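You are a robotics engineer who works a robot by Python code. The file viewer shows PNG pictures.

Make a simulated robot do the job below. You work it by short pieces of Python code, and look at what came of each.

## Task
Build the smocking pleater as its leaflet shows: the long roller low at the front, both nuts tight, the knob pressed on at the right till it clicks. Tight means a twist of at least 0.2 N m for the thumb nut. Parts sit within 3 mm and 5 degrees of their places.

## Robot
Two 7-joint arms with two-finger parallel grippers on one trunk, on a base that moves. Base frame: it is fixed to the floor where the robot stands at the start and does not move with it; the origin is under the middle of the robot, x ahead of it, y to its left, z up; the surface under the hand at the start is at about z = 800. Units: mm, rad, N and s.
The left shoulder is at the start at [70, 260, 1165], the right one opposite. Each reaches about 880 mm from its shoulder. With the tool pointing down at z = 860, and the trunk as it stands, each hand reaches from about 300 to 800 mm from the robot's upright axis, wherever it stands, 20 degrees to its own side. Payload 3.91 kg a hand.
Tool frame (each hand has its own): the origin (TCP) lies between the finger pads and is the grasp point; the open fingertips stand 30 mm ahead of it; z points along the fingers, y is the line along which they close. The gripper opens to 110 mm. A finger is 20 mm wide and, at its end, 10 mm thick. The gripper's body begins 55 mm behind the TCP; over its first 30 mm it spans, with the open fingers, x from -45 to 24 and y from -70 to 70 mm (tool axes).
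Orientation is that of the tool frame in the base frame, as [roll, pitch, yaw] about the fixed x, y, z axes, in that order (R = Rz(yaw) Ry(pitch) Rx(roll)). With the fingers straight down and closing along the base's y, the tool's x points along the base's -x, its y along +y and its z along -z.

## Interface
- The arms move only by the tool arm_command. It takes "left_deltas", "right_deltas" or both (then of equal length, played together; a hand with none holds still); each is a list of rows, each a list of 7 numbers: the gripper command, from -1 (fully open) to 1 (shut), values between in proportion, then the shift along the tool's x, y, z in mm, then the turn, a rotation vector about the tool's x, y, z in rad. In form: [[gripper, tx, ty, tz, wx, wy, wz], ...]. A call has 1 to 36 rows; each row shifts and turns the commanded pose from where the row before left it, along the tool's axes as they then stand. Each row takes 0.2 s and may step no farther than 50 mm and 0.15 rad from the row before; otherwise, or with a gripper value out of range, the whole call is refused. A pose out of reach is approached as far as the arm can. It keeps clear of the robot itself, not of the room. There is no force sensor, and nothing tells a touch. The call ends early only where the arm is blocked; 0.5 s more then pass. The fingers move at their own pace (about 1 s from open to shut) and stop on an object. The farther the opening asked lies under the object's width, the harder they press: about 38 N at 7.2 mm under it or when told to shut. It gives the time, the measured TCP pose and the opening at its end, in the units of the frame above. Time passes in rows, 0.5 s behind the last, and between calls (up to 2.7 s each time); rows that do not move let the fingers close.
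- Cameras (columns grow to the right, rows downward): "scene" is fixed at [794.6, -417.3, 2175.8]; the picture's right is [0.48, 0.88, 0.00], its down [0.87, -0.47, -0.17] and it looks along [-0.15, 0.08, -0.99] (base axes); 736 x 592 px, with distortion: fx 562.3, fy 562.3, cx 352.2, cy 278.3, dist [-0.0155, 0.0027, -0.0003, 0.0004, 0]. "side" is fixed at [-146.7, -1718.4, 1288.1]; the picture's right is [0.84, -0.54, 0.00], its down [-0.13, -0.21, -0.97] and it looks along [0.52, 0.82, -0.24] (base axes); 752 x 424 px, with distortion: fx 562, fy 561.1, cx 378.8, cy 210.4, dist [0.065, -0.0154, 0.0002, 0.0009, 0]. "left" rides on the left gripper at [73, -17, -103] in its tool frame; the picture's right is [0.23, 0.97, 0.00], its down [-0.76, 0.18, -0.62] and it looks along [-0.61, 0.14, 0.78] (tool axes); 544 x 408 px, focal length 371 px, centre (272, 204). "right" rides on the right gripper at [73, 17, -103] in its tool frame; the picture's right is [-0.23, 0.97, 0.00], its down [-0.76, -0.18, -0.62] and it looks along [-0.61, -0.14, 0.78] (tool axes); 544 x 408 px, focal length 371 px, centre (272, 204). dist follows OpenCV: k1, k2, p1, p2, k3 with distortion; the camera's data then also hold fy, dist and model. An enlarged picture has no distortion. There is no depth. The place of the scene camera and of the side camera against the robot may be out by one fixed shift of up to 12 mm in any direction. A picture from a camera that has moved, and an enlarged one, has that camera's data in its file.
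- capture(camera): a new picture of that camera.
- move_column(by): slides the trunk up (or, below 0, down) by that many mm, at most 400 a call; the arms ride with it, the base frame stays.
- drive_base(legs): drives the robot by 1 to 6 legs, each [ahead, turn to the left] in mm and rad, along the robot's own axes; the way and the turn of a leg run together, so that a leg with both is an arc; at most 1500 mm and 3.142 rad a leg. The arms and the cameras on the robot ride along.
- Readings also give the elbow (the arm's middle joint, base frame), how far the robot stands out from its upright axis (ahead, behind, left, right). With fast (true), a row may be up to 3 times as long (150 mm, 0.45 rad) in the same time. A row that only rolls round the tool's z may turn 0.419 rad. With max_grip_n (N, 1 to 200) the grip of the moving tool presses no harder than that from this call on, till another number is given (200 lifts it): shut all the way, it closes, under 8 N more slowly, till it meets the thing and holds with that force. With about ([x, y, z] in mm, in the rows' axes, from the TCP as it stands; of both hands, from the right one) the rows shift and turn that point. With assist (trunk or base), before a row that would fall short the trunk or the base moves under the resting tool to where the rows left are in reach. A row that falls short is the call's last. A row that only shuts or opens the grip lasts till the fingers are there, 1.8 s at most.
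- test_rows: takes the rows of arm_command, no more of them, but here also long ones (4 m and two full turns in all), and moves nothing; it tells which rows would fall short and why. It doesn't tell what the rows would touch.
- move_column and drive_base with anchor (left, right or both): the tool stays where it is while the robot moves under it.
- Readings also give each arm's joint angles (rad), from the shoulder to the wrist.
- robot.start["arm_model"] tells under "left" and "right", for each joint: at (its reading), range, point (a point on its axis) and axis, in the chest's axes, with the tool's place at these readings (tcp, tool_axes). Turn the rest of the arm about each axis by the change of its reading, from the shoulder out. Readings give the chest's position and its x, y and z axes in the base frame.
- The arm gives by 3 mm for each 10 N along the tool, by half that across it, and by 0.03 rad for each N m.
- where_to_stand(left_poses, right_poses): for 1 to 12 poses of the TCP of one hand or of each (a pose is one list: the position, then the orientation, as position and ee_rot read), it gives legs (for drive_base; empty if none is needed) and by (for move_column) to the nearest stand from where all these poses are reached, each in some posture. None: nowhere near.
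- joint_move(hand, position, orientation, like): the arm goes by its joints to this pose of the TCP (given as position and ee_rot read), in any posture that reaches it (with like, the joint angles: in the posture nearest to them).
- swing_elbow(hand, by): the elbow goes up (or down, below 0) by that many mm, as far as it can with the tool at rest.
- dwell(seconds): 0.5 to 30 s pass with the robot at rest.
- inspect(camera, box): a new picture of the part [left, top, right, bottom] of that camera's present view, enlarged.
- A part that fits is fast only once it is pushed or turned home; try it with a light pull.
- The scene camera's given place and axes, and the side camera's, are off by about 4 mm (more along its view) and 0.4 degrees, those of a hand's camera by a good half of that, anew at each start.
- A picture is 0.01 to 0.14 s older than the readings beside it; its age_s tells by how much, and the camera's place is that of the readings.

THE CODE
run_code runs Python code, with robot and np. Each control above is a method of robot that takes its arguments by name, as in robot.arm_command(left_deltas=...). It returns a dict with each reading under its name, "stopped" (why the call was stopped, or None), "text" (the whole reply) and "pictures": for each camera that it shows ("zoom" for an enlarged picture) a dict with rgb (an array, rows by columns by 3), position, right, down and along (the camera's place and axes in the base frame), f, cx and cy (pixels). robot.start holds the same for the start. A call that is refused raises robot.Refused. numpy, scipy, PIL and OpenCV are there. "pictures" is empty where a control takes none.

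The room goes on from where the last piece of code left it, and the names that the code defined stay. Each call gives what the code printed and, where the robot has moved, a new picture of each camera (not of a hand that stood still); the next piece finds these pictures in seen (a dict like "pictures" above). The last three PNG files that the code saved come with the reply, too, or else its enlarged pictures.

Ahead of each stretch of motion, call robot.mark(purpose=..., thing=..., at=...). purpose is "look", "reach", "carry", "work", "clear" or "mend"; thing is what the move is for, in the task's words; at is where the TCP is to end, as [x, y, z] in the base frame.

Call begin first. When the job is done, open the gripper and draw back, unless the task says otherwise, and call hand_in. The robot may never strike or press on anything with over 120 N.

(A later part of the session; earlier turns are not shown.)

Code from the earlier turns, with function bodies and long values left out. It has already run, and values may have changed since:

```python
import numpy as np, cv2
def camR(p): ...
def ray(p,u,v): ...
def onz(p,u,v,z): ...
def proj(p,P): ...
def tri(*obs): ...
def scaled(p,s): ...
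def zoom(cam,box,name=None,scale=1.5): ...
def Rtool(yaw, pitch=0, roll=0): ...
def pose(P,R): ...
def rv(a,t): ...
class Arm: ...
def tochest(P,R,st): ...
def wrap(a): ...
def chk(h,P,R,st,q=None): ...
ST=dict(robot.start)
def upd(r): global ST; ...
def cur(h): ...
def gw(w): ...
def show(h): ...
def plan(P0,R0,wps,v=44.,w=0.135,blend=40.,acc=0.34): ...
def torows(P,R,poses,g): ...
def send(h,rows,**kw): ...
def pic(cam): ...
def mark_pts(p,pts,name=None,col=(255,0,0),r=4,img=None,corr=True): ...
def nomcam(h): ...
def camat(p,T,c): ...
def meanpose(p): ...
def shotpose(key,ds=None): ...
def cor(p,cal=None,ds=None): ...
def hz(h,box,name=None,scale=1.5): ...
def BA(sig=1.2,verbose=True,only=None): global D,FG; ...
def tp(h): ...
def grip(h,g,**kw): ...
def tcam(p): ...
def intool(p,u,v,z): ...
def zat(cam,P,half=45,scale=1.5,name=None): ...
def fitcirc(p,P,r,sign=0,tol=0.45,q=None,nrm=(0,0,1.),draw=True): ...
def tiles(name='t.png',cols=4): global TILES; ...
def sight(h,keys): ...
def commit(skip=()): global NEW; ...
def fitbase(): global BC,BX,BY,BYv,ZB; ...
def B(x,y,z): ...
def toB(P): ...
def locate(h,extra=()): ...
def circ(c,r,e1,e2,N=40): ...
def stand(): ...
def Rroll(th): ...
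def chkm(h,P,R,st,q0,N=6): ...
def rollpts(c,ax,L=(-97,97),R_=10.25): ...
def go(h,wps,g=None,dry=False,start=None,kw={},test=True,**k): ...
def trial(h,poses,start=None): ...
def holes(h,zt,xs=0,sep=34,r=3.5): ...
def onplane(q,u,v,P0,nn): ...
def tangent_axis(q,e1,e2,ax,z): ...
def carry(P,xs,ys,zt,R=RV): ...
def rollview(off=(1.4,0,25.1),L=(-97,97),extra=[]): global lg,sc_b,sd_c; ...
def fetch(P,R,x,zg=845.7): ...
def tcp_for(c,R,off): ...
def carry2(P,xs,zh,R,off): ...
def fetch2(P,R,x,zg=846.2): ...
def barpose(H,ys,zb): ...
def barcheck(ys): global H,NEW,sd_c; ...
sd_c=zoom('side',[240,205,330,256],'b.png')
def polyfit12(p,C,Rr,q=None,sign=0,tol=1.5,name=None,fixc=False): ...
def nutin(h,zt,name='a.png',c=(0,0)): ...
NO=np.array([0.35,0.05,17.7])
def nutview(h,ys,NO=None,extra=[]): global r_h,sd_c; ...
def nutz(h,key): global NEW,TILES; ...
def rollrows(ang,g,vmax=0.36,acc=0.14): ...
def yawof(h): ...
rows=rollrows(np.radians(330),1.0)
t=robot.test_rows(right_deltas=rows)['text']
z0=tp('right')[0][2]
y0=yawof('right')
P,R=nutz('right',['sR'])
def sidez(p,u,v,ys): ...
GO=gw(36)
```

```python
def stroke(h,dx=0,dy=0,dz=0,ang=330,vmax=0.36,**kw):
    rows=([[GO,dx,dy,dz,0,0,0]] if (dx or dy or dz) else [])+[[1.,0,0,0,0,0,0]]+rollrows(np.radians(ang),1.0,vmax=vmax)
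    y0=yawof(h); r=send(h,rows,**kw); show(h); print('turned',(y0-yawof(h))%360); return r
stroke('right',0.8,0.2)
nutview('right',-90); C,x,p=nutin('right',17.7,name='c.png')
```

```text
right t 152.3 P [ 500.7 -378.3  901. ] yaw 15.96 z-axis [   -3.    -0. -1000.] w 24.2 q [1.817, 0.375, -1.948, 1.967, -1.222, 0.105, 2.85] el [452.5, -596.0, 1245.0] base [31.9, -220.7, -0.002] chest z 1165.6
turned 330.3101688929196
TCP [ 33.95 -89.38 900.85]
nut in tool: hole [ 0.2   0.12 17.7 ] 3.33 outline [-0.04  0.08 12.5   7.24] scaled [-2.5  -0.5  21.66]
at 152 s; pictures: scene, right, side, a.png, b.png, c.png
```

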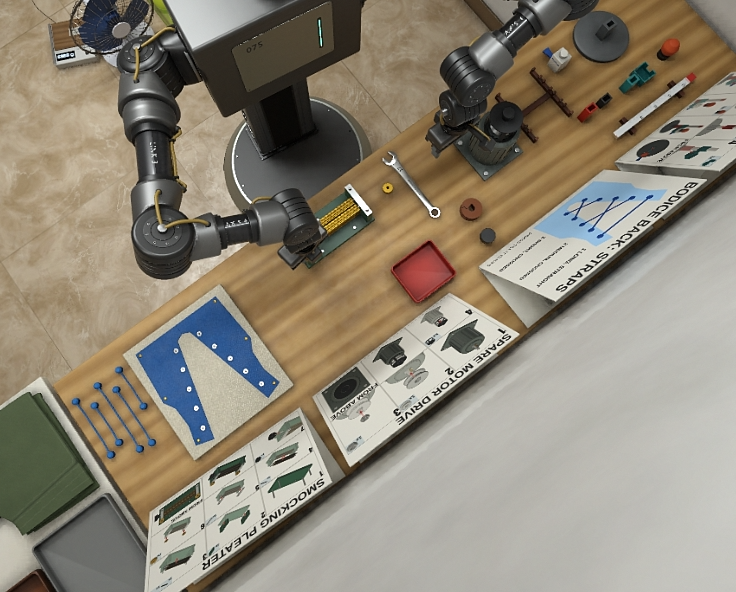

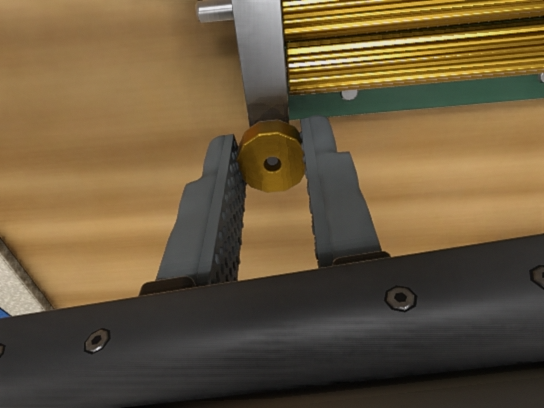

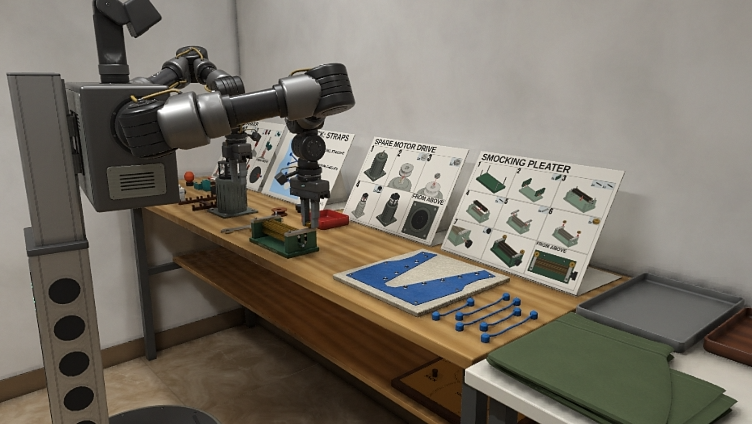

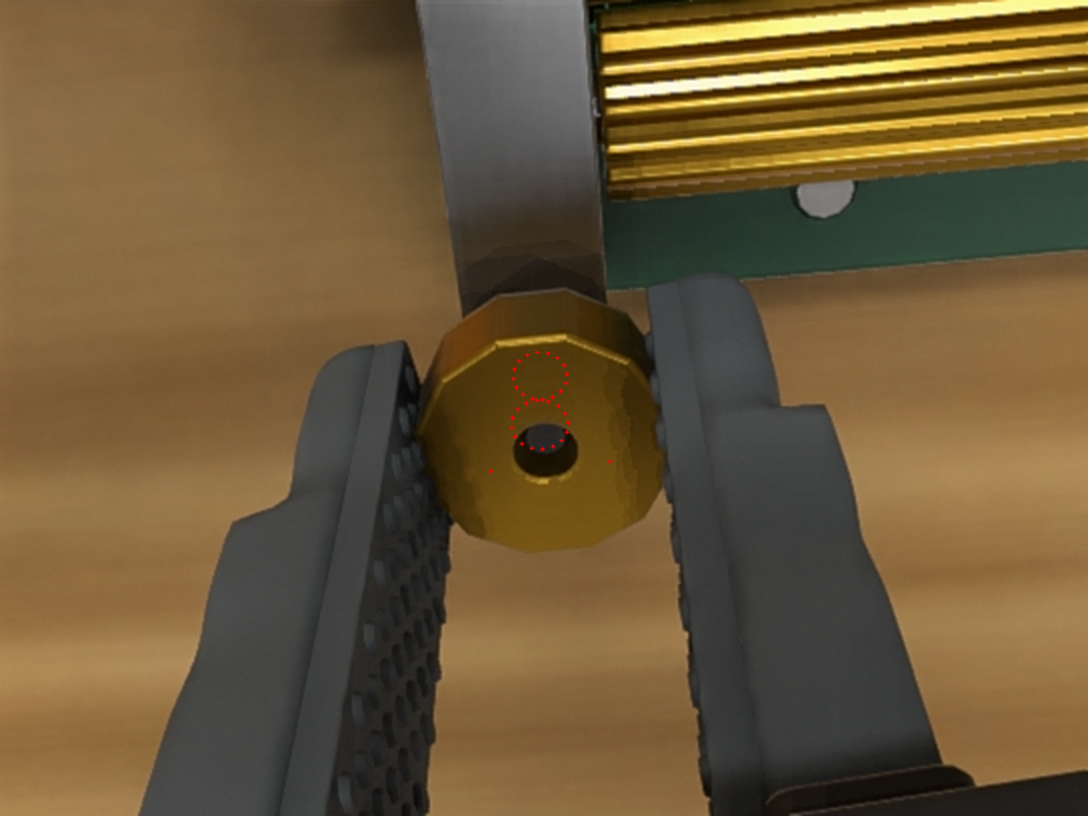

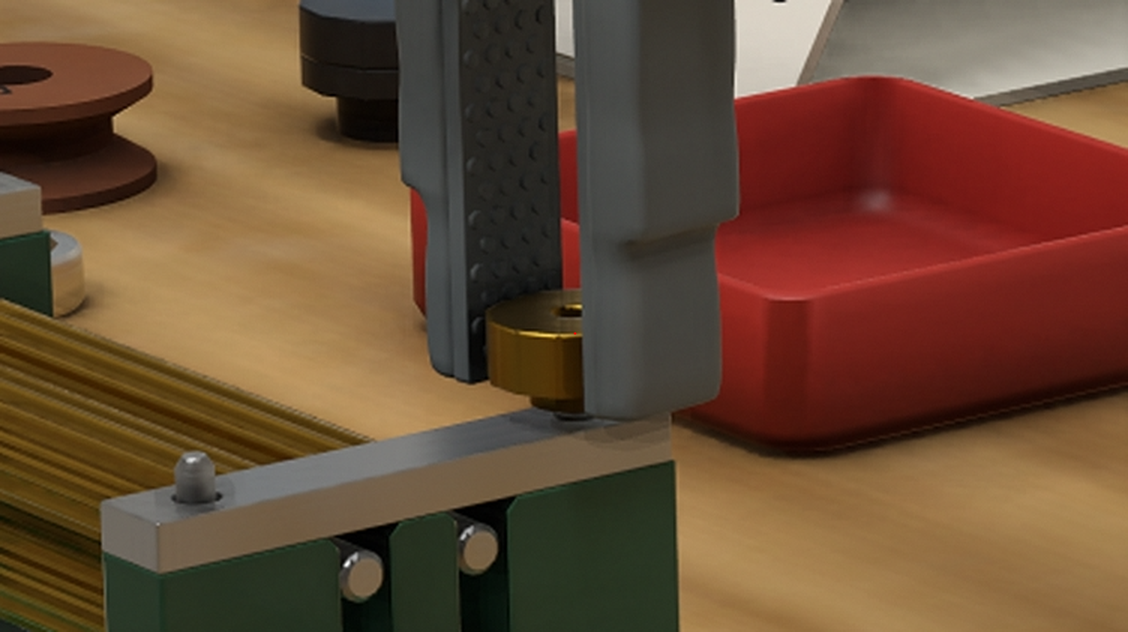

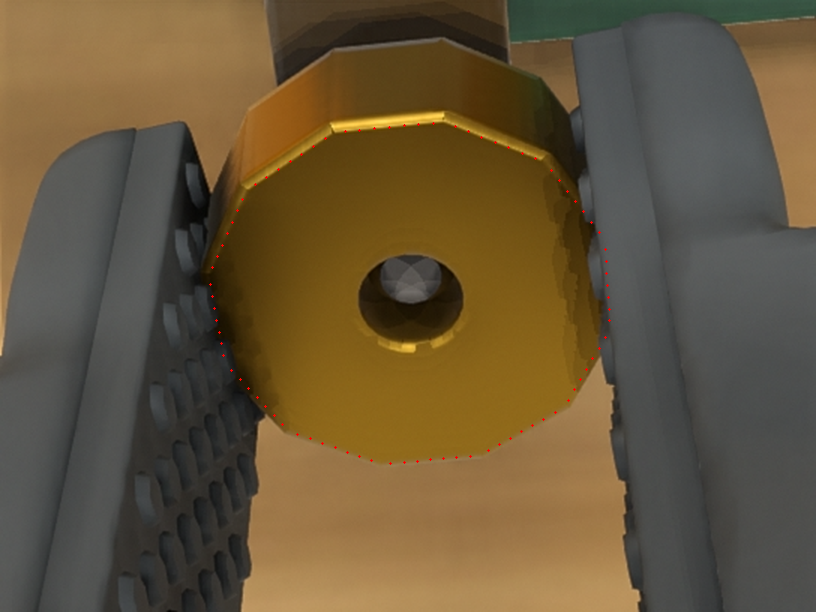

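```python
print('nut top',sidez(sd_c,574,312,-90))
def rewind(h,ang):
    send(h,[[GO,0,0,0,0,0,0]]+rollrows(-np.radians(ang),GO,vmax=0.41,acc=0.2)); show(h)
def stroke(h,dx=0,dy=0,dz=0,ang=330,vmax=0.36,**kw):
    rows=([[GO,dx,dy,dz,0,0,0]] if (dx or dy or dz) else [])+[[1.,0,0,0,0,0,0]]*2+rollrows(np.radians(ang),1.0,vmax=vmax)
    y0=yawof(h); r=send(h,rows,**kw); show(h); print('turned',(y0-yawof(h))%360); return r
rewind('right',323)
C,x,p=nutin('right',cur('right')[0][2]-882.7,name='c.png')
```

```text
nut top 882.7076358806946
right t 156.6 P [ 501.8 -378.2  900. ] yaw -20.78 z-axis [    3.     2. -1000.] w 36.4 q [1.997, 0.283, -2.236, 1.991, -0.925, 0.169, -2.733] el [439.3, -567.9, 1298.4] base [32.0, -220.7, -0.002] chest z 1163.4
nut in tool: hole [ 1.07 -0.85 17.3 ] 3.32 outline [ 1.09 -0.84 12.9   0.84] scaled [ 0.99 -0.87 17.46]
at 157 s; pictures: scene, right, side, c.png
```

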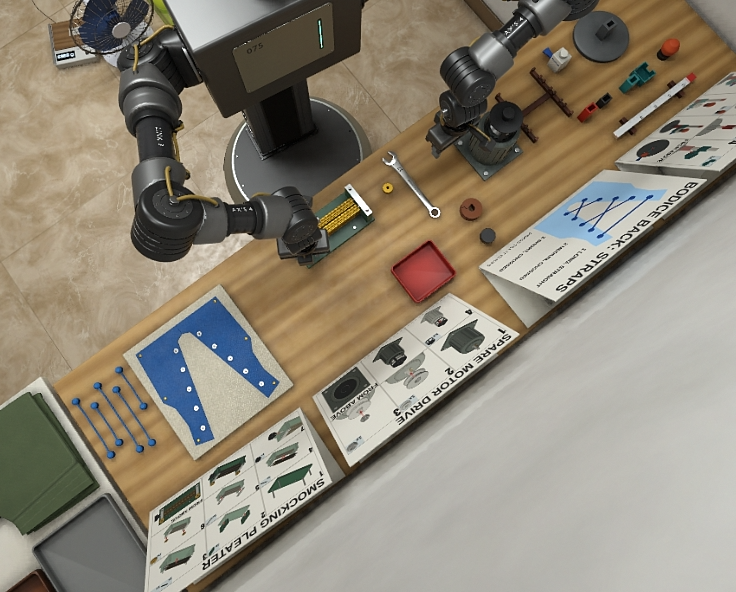

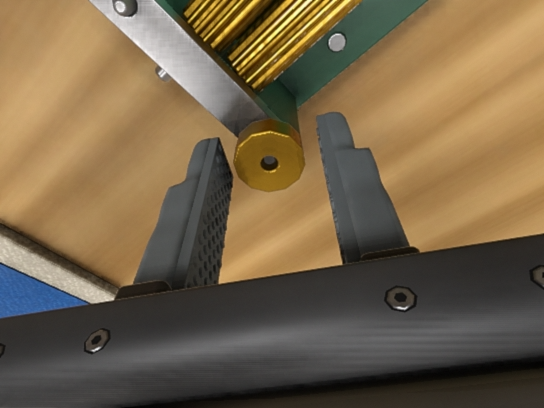

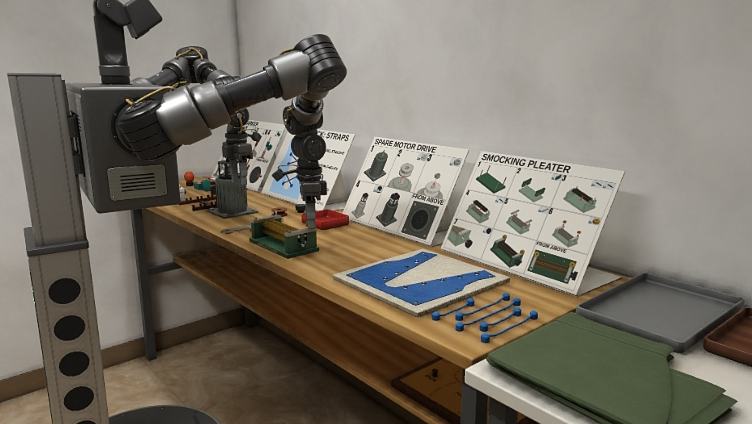

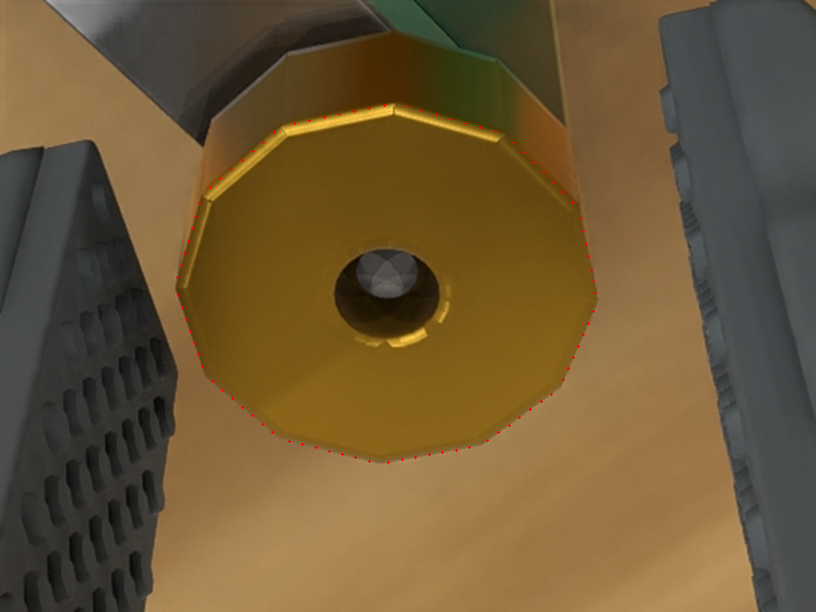

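```python
stroke('right',0.8,-0.7,-0.8,ang=326)
nutview('right',-90); C,x,p=nutin('right',18.2,name='c.png')
```

```text
right t 161.7 P [ 500.7 -379.5  902.6] yaw 12.98 z-axis [    0.    -2. -1000.] w 24.0 q [1.787, 0.384, -1.899, 1.969, -1.269, 0.091, 2.901] el [451.7, -599.9, 1236.7] base [31.9, -220.7, -0.002] chest z 1166.2
turned 326.24216854749073
TCP [ 33.25 -90.16 901.62]
nut in tool: hole [ 0.53  0.25 18.2 ] 3.29 outline [ 0.27  0.17 12.42 22.58] scaled [-2.65 -0.51 22.94]
at 162 s; pictures: scene, right, side, a.png, b.png, c.png
```

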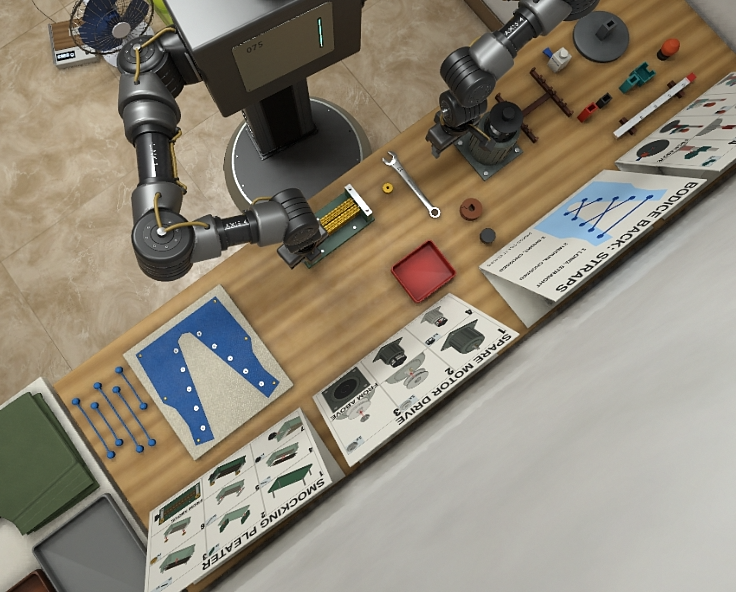

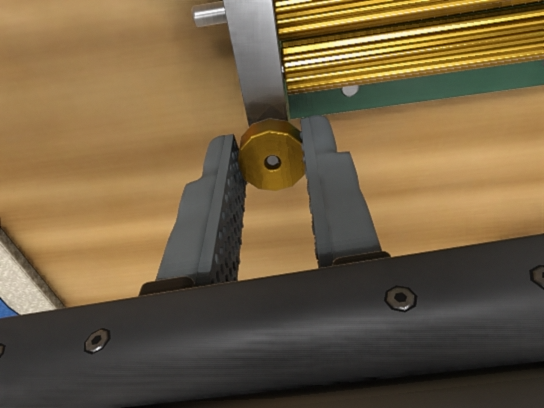

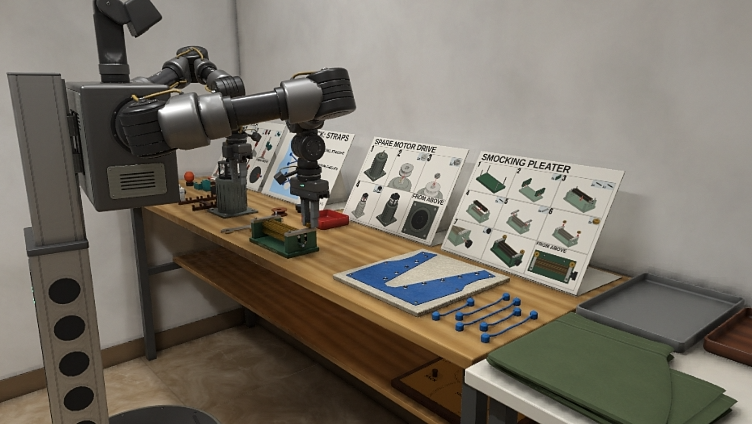

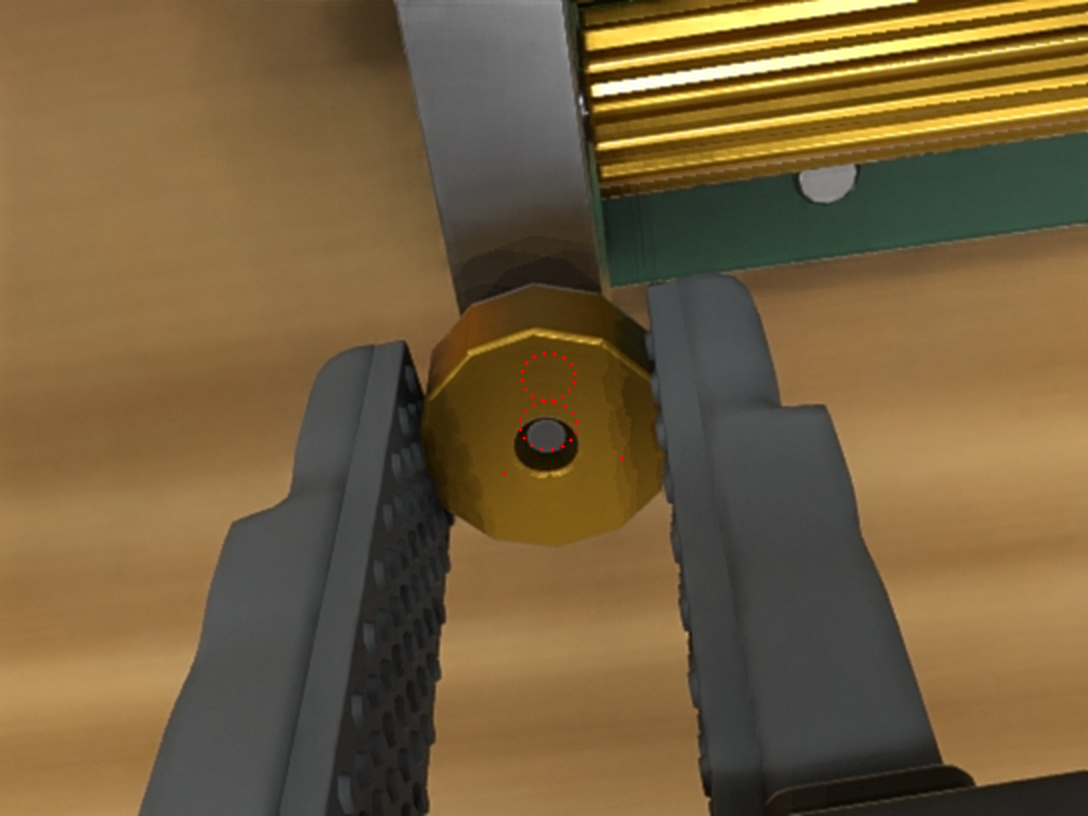

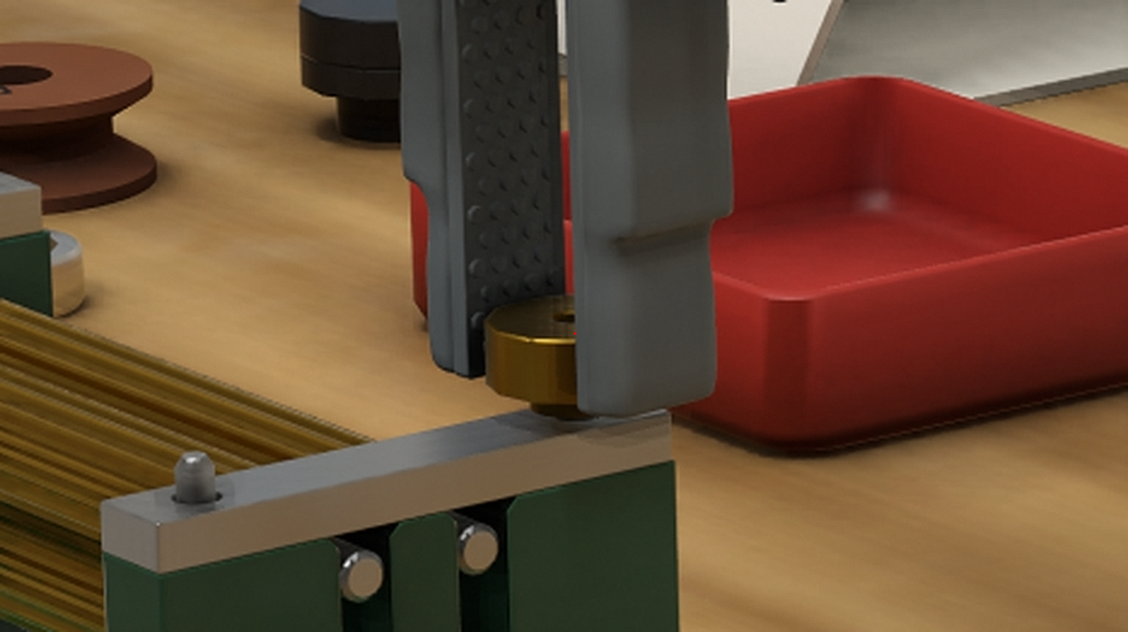

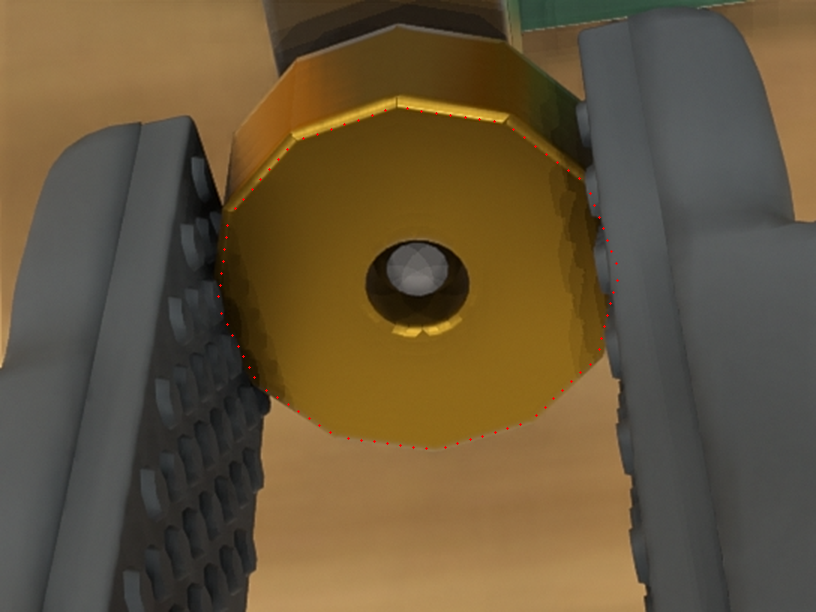

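```python
print('nut top',sidez(sd_c,574,318,-90))
rewind('right',307.4)
C,x,p=nutin('right',cur('right')[0][2]-881.75,name='c.png'); nutview('right',-90)
```

```text
nut top 881.7611757015795
right t 165.7 P [ 500.9 -379.1  902.6] yaw -39.34 z-axis [    2.     3. -1000.] w 36.4 q [1.997, 0.284, -2.238, 1.995, -0.923, 0.166, -2.405] el [444.5, -567.2, 1301.1] base [32.0, -220.7, -0.002] chest z 1165.6
nut in tool: hole [-0.89 -0.28 20.85] 3.37 outline [-0.84 -0.3  13.07  0.87] scaled [ 0.01 -0.1  19.45]
TCP [ 33.72 -89.21 902.35]
at 166 s; pictures: scene, right, side, c.png, a.png, b.png
```

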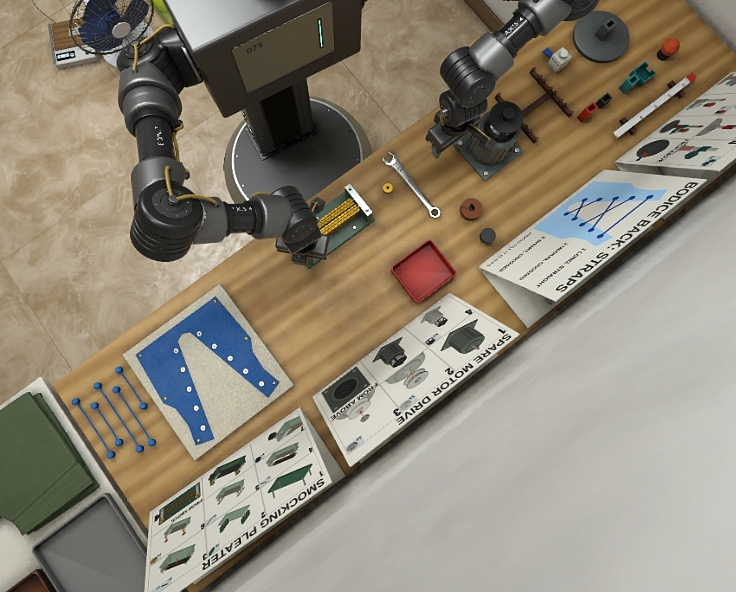

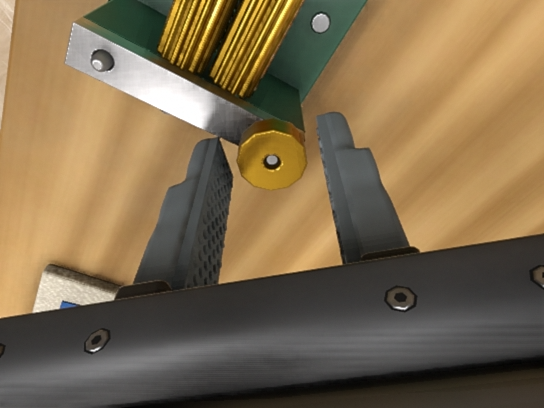

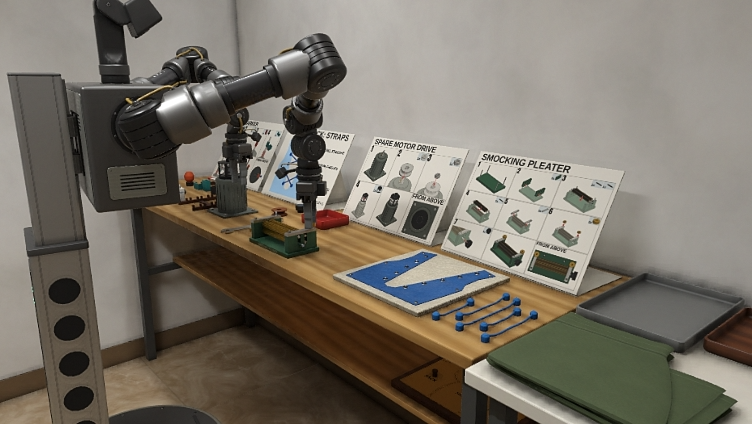

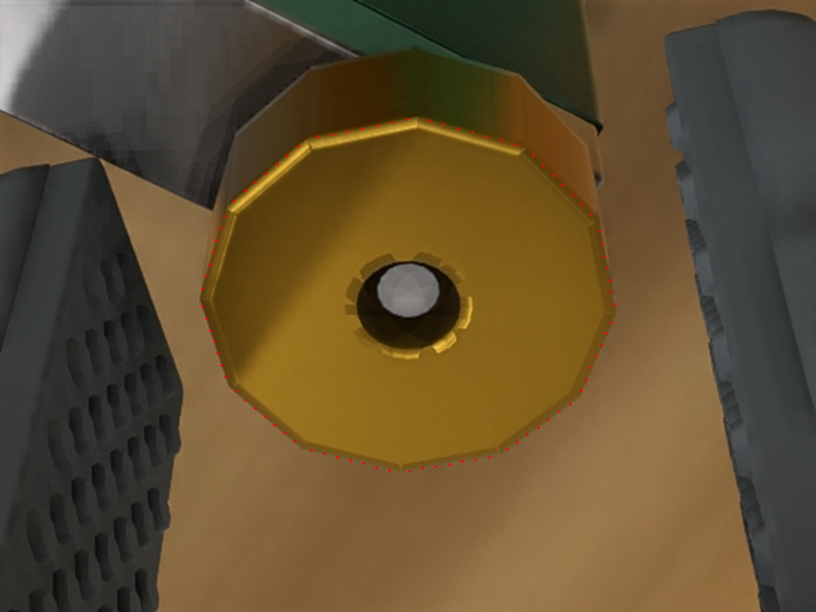

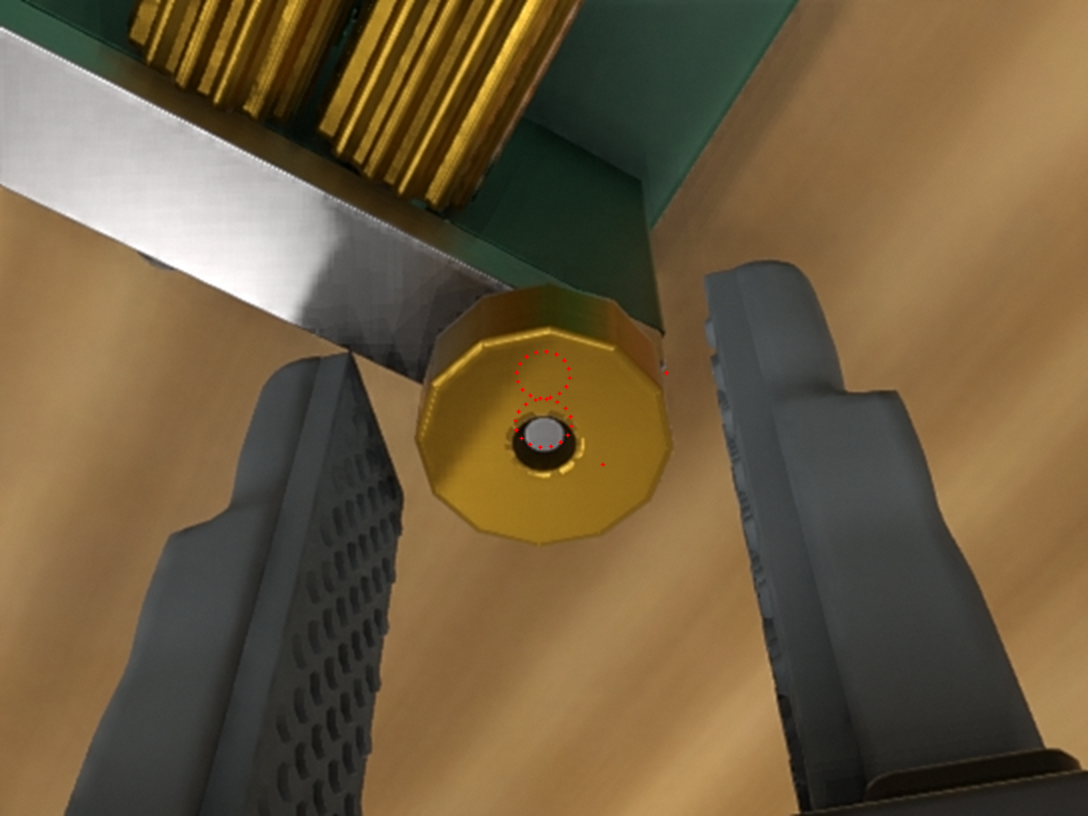

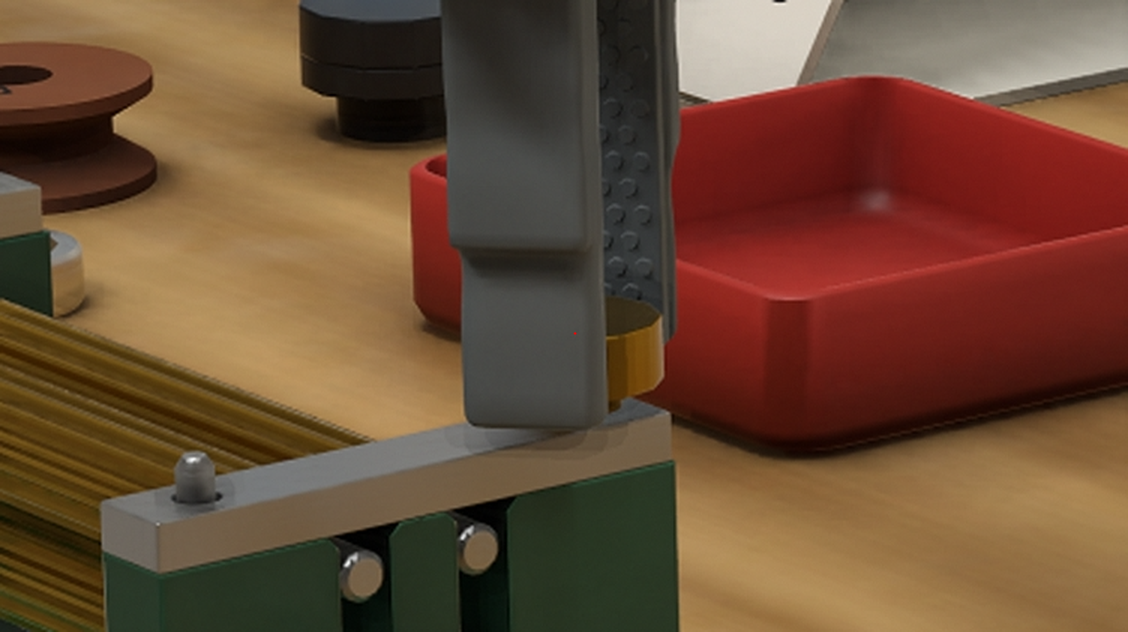

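```python
def nutang(h,zt,name='c.png'):
    P,R=cur(h); Pt=np.array([0,0,zt]); p=zat(h,P+R@Pt,half=70); q=tcam(p)
    uv,Ph,r=fitcirc(p,Pt,3.35,1,q=q,tol=0.5,draw=False); x=polyfit12(p,Ph,12.75,q=q,tol=0.3,name=name)
    a=x[3]%30; print('nut angle in tool %.1f, in room %.1f; centre'%(a,(yawof(h)-a)%30),x[:3],'q7',ST[h+'_joint angles'][6],'w',ST[h+'_gripper_width']); return a
nutang('right',19.8)
stroke('right',0,0,1.0,ang=200,vmax=0.3,max_grip_n=200)
nutang('right',19.5); nutview('right',-90)
```

```text
nut angle in tool 0.6, in room 20.1; centre [-0.21 -0.14 12.96] q7 -2.405 w 36.4
right t 169.7 P [ 500.6 -379.2  899.7] yaw 120.47 z-axis [    2.    -1. -1000.] w 24.2 q [1.833, 0.37, -1.963, 1.974, -1.206, 0.11, 1.035] el [448.5, -594.8, 1244.2] base [32.0, -220.7, -0.002] chest z 1163.4
turned 200.1914536187096
nut angle in tool 7.9, in room 22.6; centre [-0.92 -0.17 12.38] q7 1.035 w 24.2
TCP [ 33.64 -89.63 899.81]
at 170 s; pictures: scene, right, side, c.png, a.png, b.png
```

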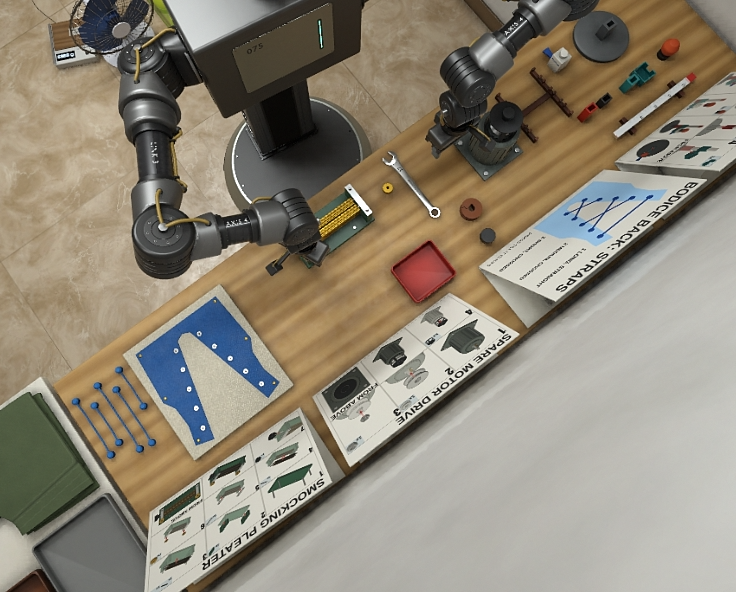

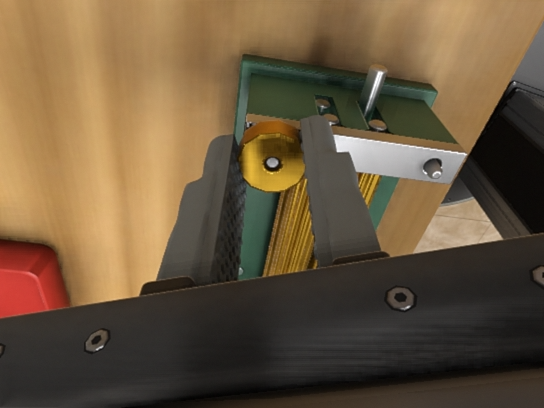

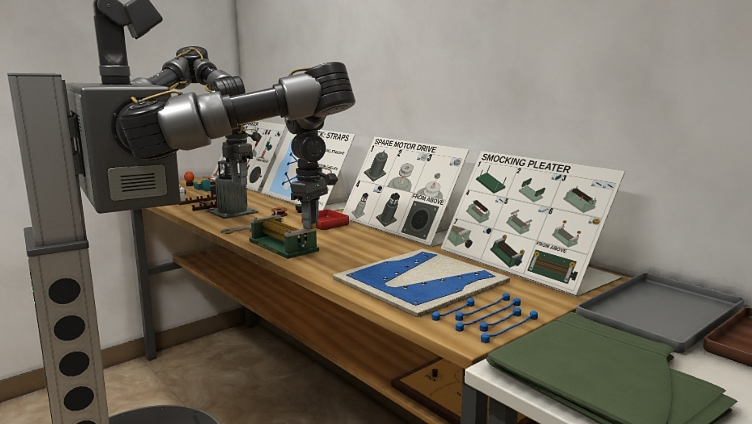

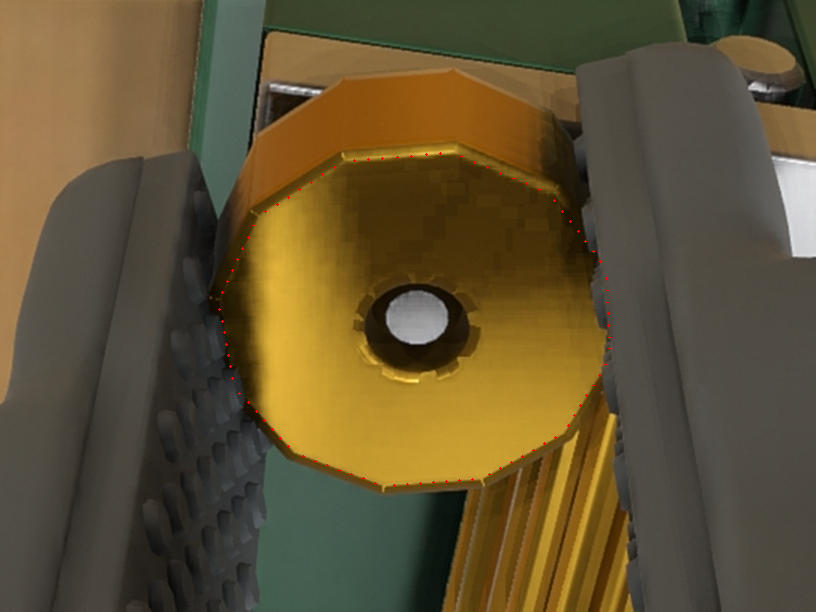

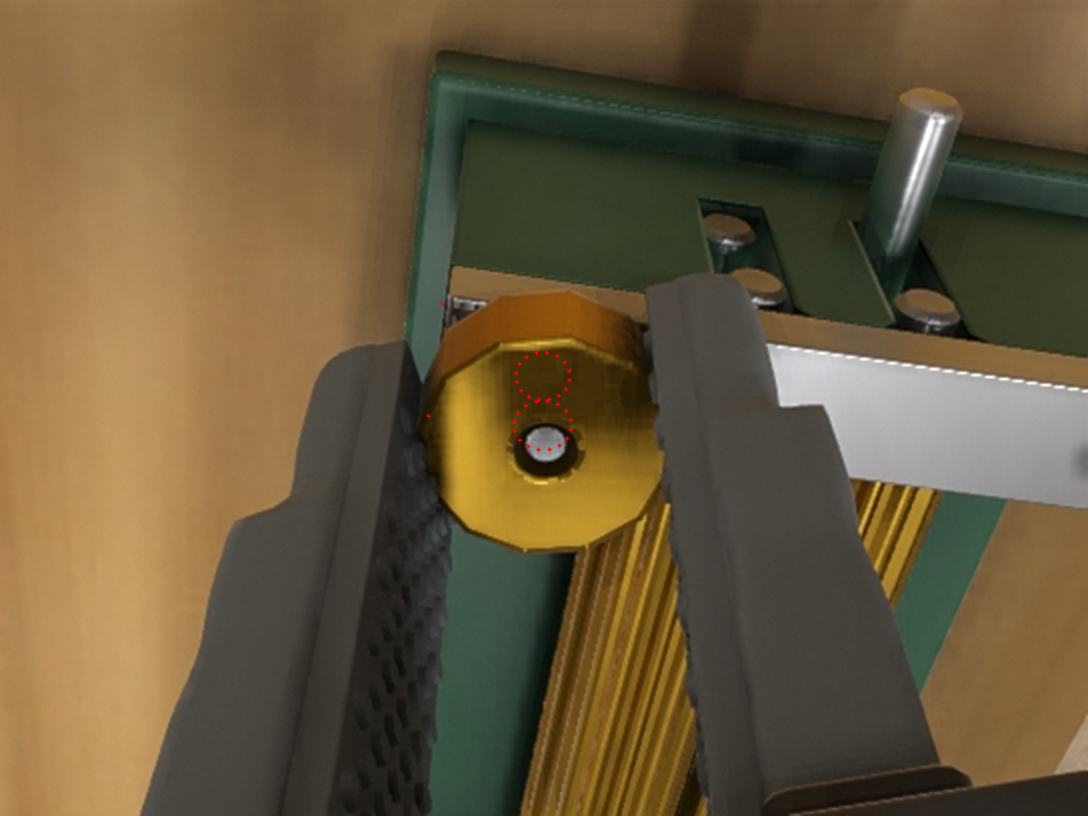

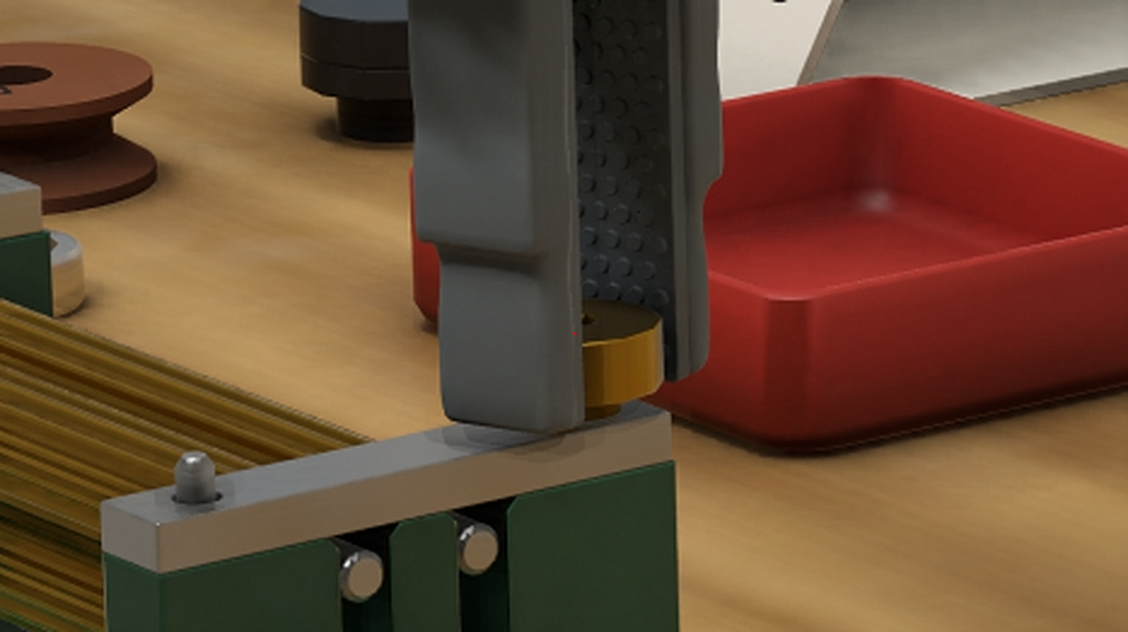

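```python
def snug(h,step,N,zt,lim=0.7,y0=None,cum=0):
    y0=yawof(h) if y0 is None else y0; q0=ST[h+'_joint angles'][6]
    for i in range(N):
        r=send(h,[[1.,0,0,0,0,0,float(np.radians(step))]]); cum+=step
        lag=(yawof(h)-(y0-cum)+180)%360-180
        print('cum',cum,'lag deg %.2f'%lag,end=' | '); nutang(h,zt)
        if lag>lim or r.get('stopped') or abs(ST[h+'_joint angles'][6])>2.85: break
    return y0,cum
Y0s,cum=snug('right',12,8,18.5)
nutview('right',-90)
```

```text
cum 12 lag deg -0.26 | nut angle in tool 8.6, in room 9.7; centre [-0.33  0.03 12.26] q7 1.248 w 24.2
cum 24 lag deg -0.01 | nut angle in tool 8.0, in room 28.5; centre [-0.31 -0.   12.28] q7 1.45 w 24.2
cum 36 lag deg 0.02 | nut angle in tool 8.0, in room 16.5; centre [-0.59 -0.21 12.65] q7 1.655 w 24.2
cum 48 lag deg 0.04 | nut angle in tool 7.8, in room 4.7; centre [-0.6  -0.17 12.66] q7 1.871 w 24.2
cum 60 lag deg 0.01 | nut angle in tool 7.6, in room 22.8; centre [-0.58 -0.19 12.65] q7 2.082 w 24.2
cum 72 lag deg 0.04 | nut angle in tool 7.9, in room 10.6; centre [-0.58 -0.18 12.66] q7 2.288 w 24.2
cum 84 lag deg 0.23 | nut angle in tool 8.9, in room 27.8; centre [-0.56 -0.09 12.62] q7 2.492 w 24.2
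cum 96 lag deg -0.09 | nut angle in tool 8.7, in room 15.7; centre [-0.51 -0.01 12.55] q7 2.705 w 24.2
TCP [ 32.92 -89.91 899.43]
at 175 s; pictures: scene, right, side, c.png, a.png, b.png
```

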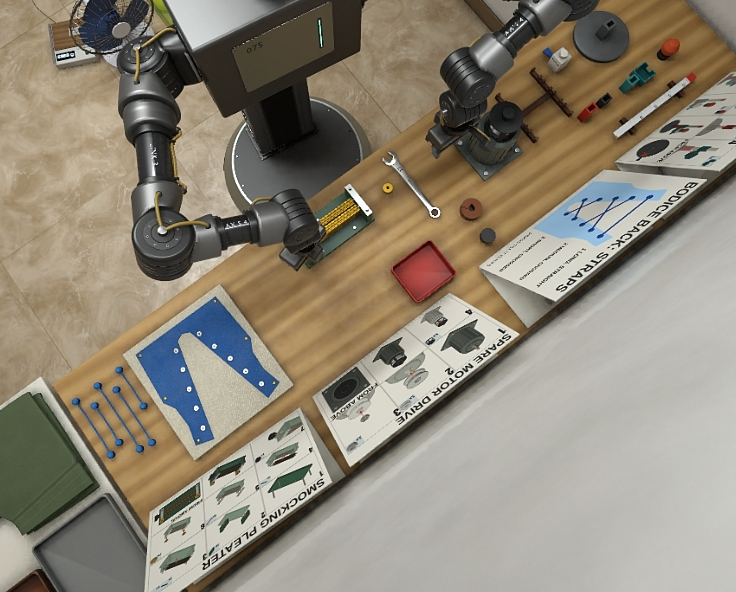

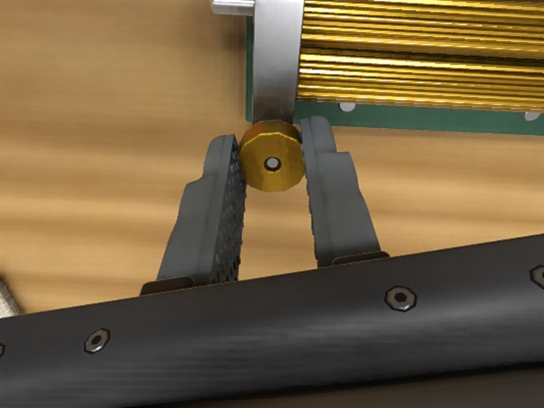

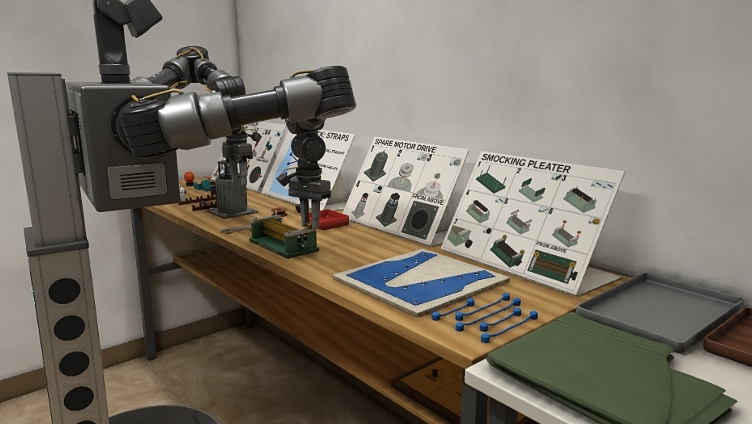

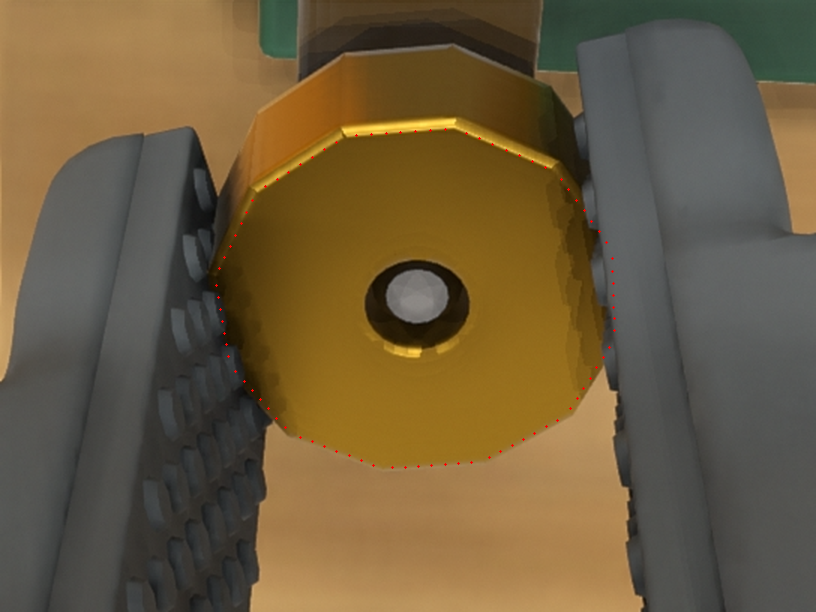

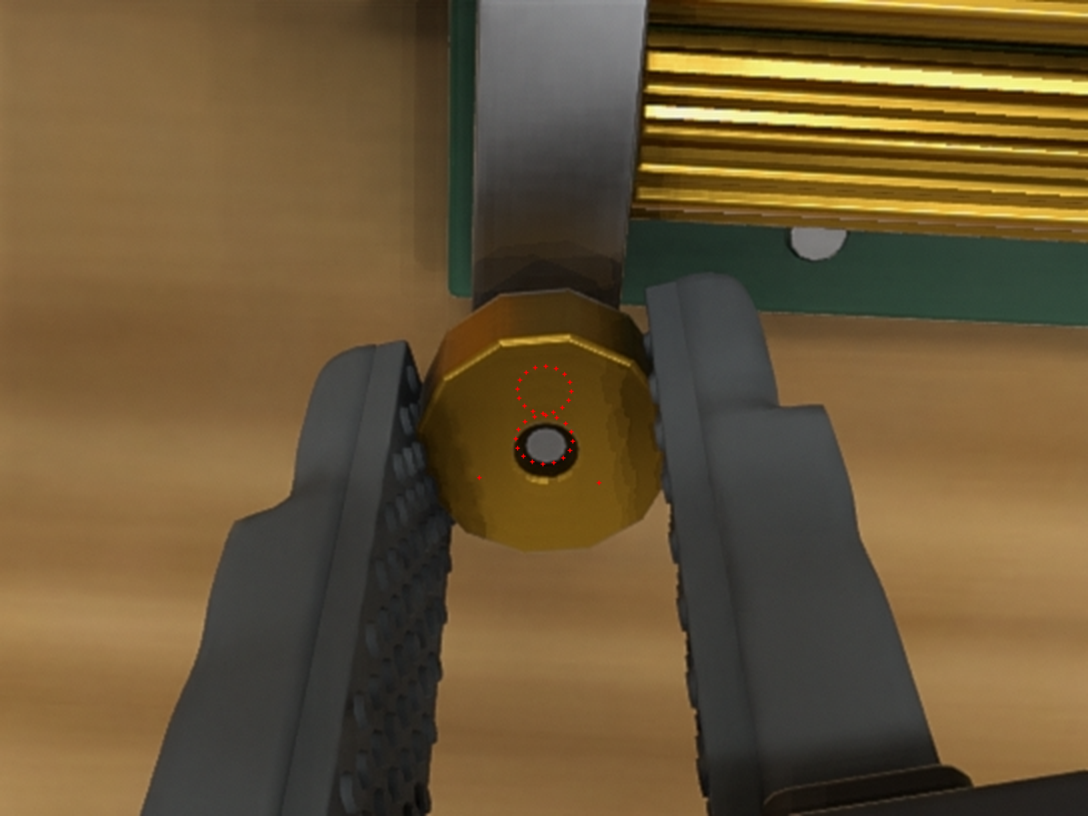

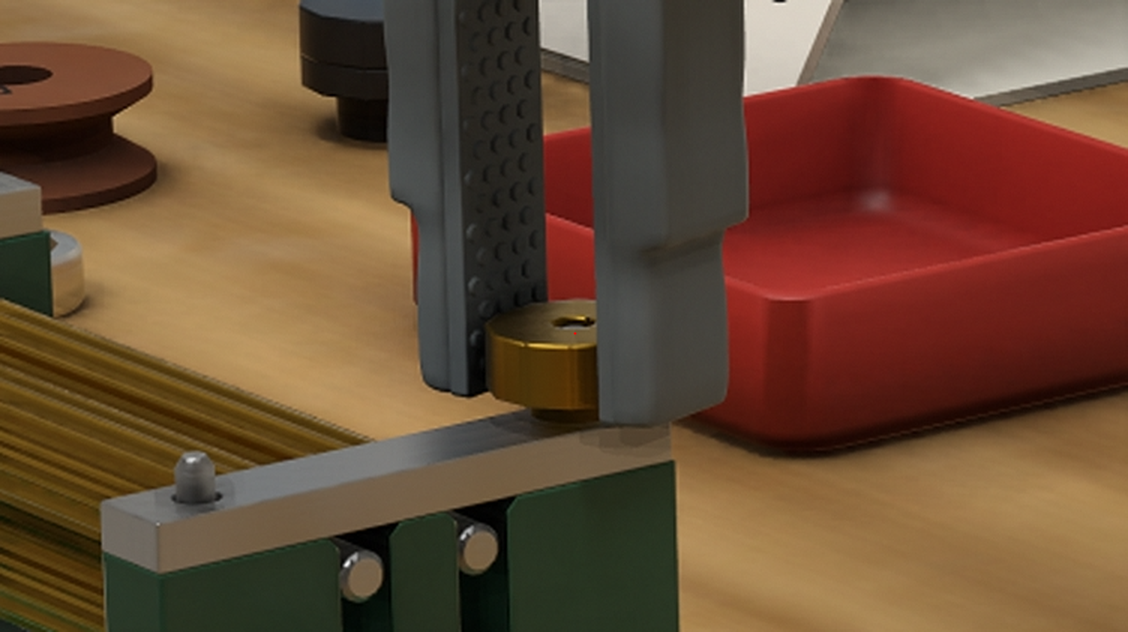

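```python
show('right'); show('left')
```

```text
right t 175.4 P [ 500.2 -379.2  899.4] yaw 24.38 z-axis [    0.    -1. -1000.] w 24.2 q [1.803, 0.379, -1.929, 1.97, -1.239, 0.094, 2.705] el [452.1, -599.2, 1240.1] base [32.0, -220.7, -0.002] chest z 1167.3
left t 175.4 P [444.5  24.1 959.2] yaw -171.58 z-axis [    0.    -2. -1000.] w 46.3 q [2.051, 0.648, -2.03, 2.299, -1.203, 0.18, 0.183] el [393.7, 241.5, 1302.7] base [32.0, -220.7, -0.002] chest z 1167.3
at 175 s; pictures: none, as the robot has not moved
```

```python
h='right'
robot.mark(purpose='work',thing='right thumb nut',at=[500.2,-379.2,899.4])
a0=nutang(h,18.4)
rewind(h,270)
r=send(h,[[1.,0,0,0,0,0,0]]); show(h)
a1=nutang(h,18.4)
y0,cum=snug(h,20,5,18.4,lim=0.8)
show(h); nutview(h,-90)
```

```text
nut angle in tool 8.8, in room 15.6; centre [-0.44  0.   12.54] q7 2.705 w 24.2
right t 179.3 P [ 499.9 -378.5  902.4] yaw -65.64 z-axis [    3.     2. -1000.] w 36.0 q [1.981, 0.295, -2.213, 1.997, -0.949, 0.157, -1.953] el [442.7, -572.3, 1298.4] base [32.0, -220.7, -0.002] chest z 1166.3
right t 180.7 P [ 500.2 -378.6  902.4] yaw -65.64 z-axis [    3.     2. -1000.] w 24.0 q [1.981, 0.295, -2.213, 1.995, -0.951, 0.157, -1.953] el [442.7, -572.3, 1298.4] base [32.0, -220.7, -0.002] chest z 1166.3
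nut angle in tool 7.4, in room 17.0; centre [ 1.52  0.28 12.22] q7 -1.953 w 24.0
cum 20 lag deg 0.23 | nut angle in tool 8.2, in room 26.4; centre [ 1.46  0.34 12.18] q7 -1.613 w 24.0
cum 40 lag deg -0.05 | nut angle in tool 8.1, in room 6.2; centre [ 1.45  0.38 12.22] q7 -1.269 w 24.0
cum 60 lag deg 0.36 | nut angle in tool 8.7, in room 16.0; centre [ 1.45  0.33 12.22] q7 -0.929 w 24.0
cum 80 lag deg 0.02 | nut angle in tool 8.9, in room 25.4; centre [ 1.42  0.36 12.18] q7 -0.579 w 24.0
cum 100 lag deg 0.25 | nut angle in tool 8.6, in room 6.1; centre [ 1.25  0.39 12.06] q7 -0.236 w 24.0
right t 183.9 P [ 500.4 -378.5  902.1] yaw -165.39 z-axis [    6.    -3. -1000.] w 24.0 q [1.904, 0.34, -2.07, 1.986, -1.103, 0.134, -0.236] el [449.4, -589.3, 1267.6] base [32.0, -220.7, -0.002] chest z 1163.9
TCP [ 33.39 -89.46 901.74]
at 184 s; pictures: scene, right, side, c.png, a.png, b.png
```

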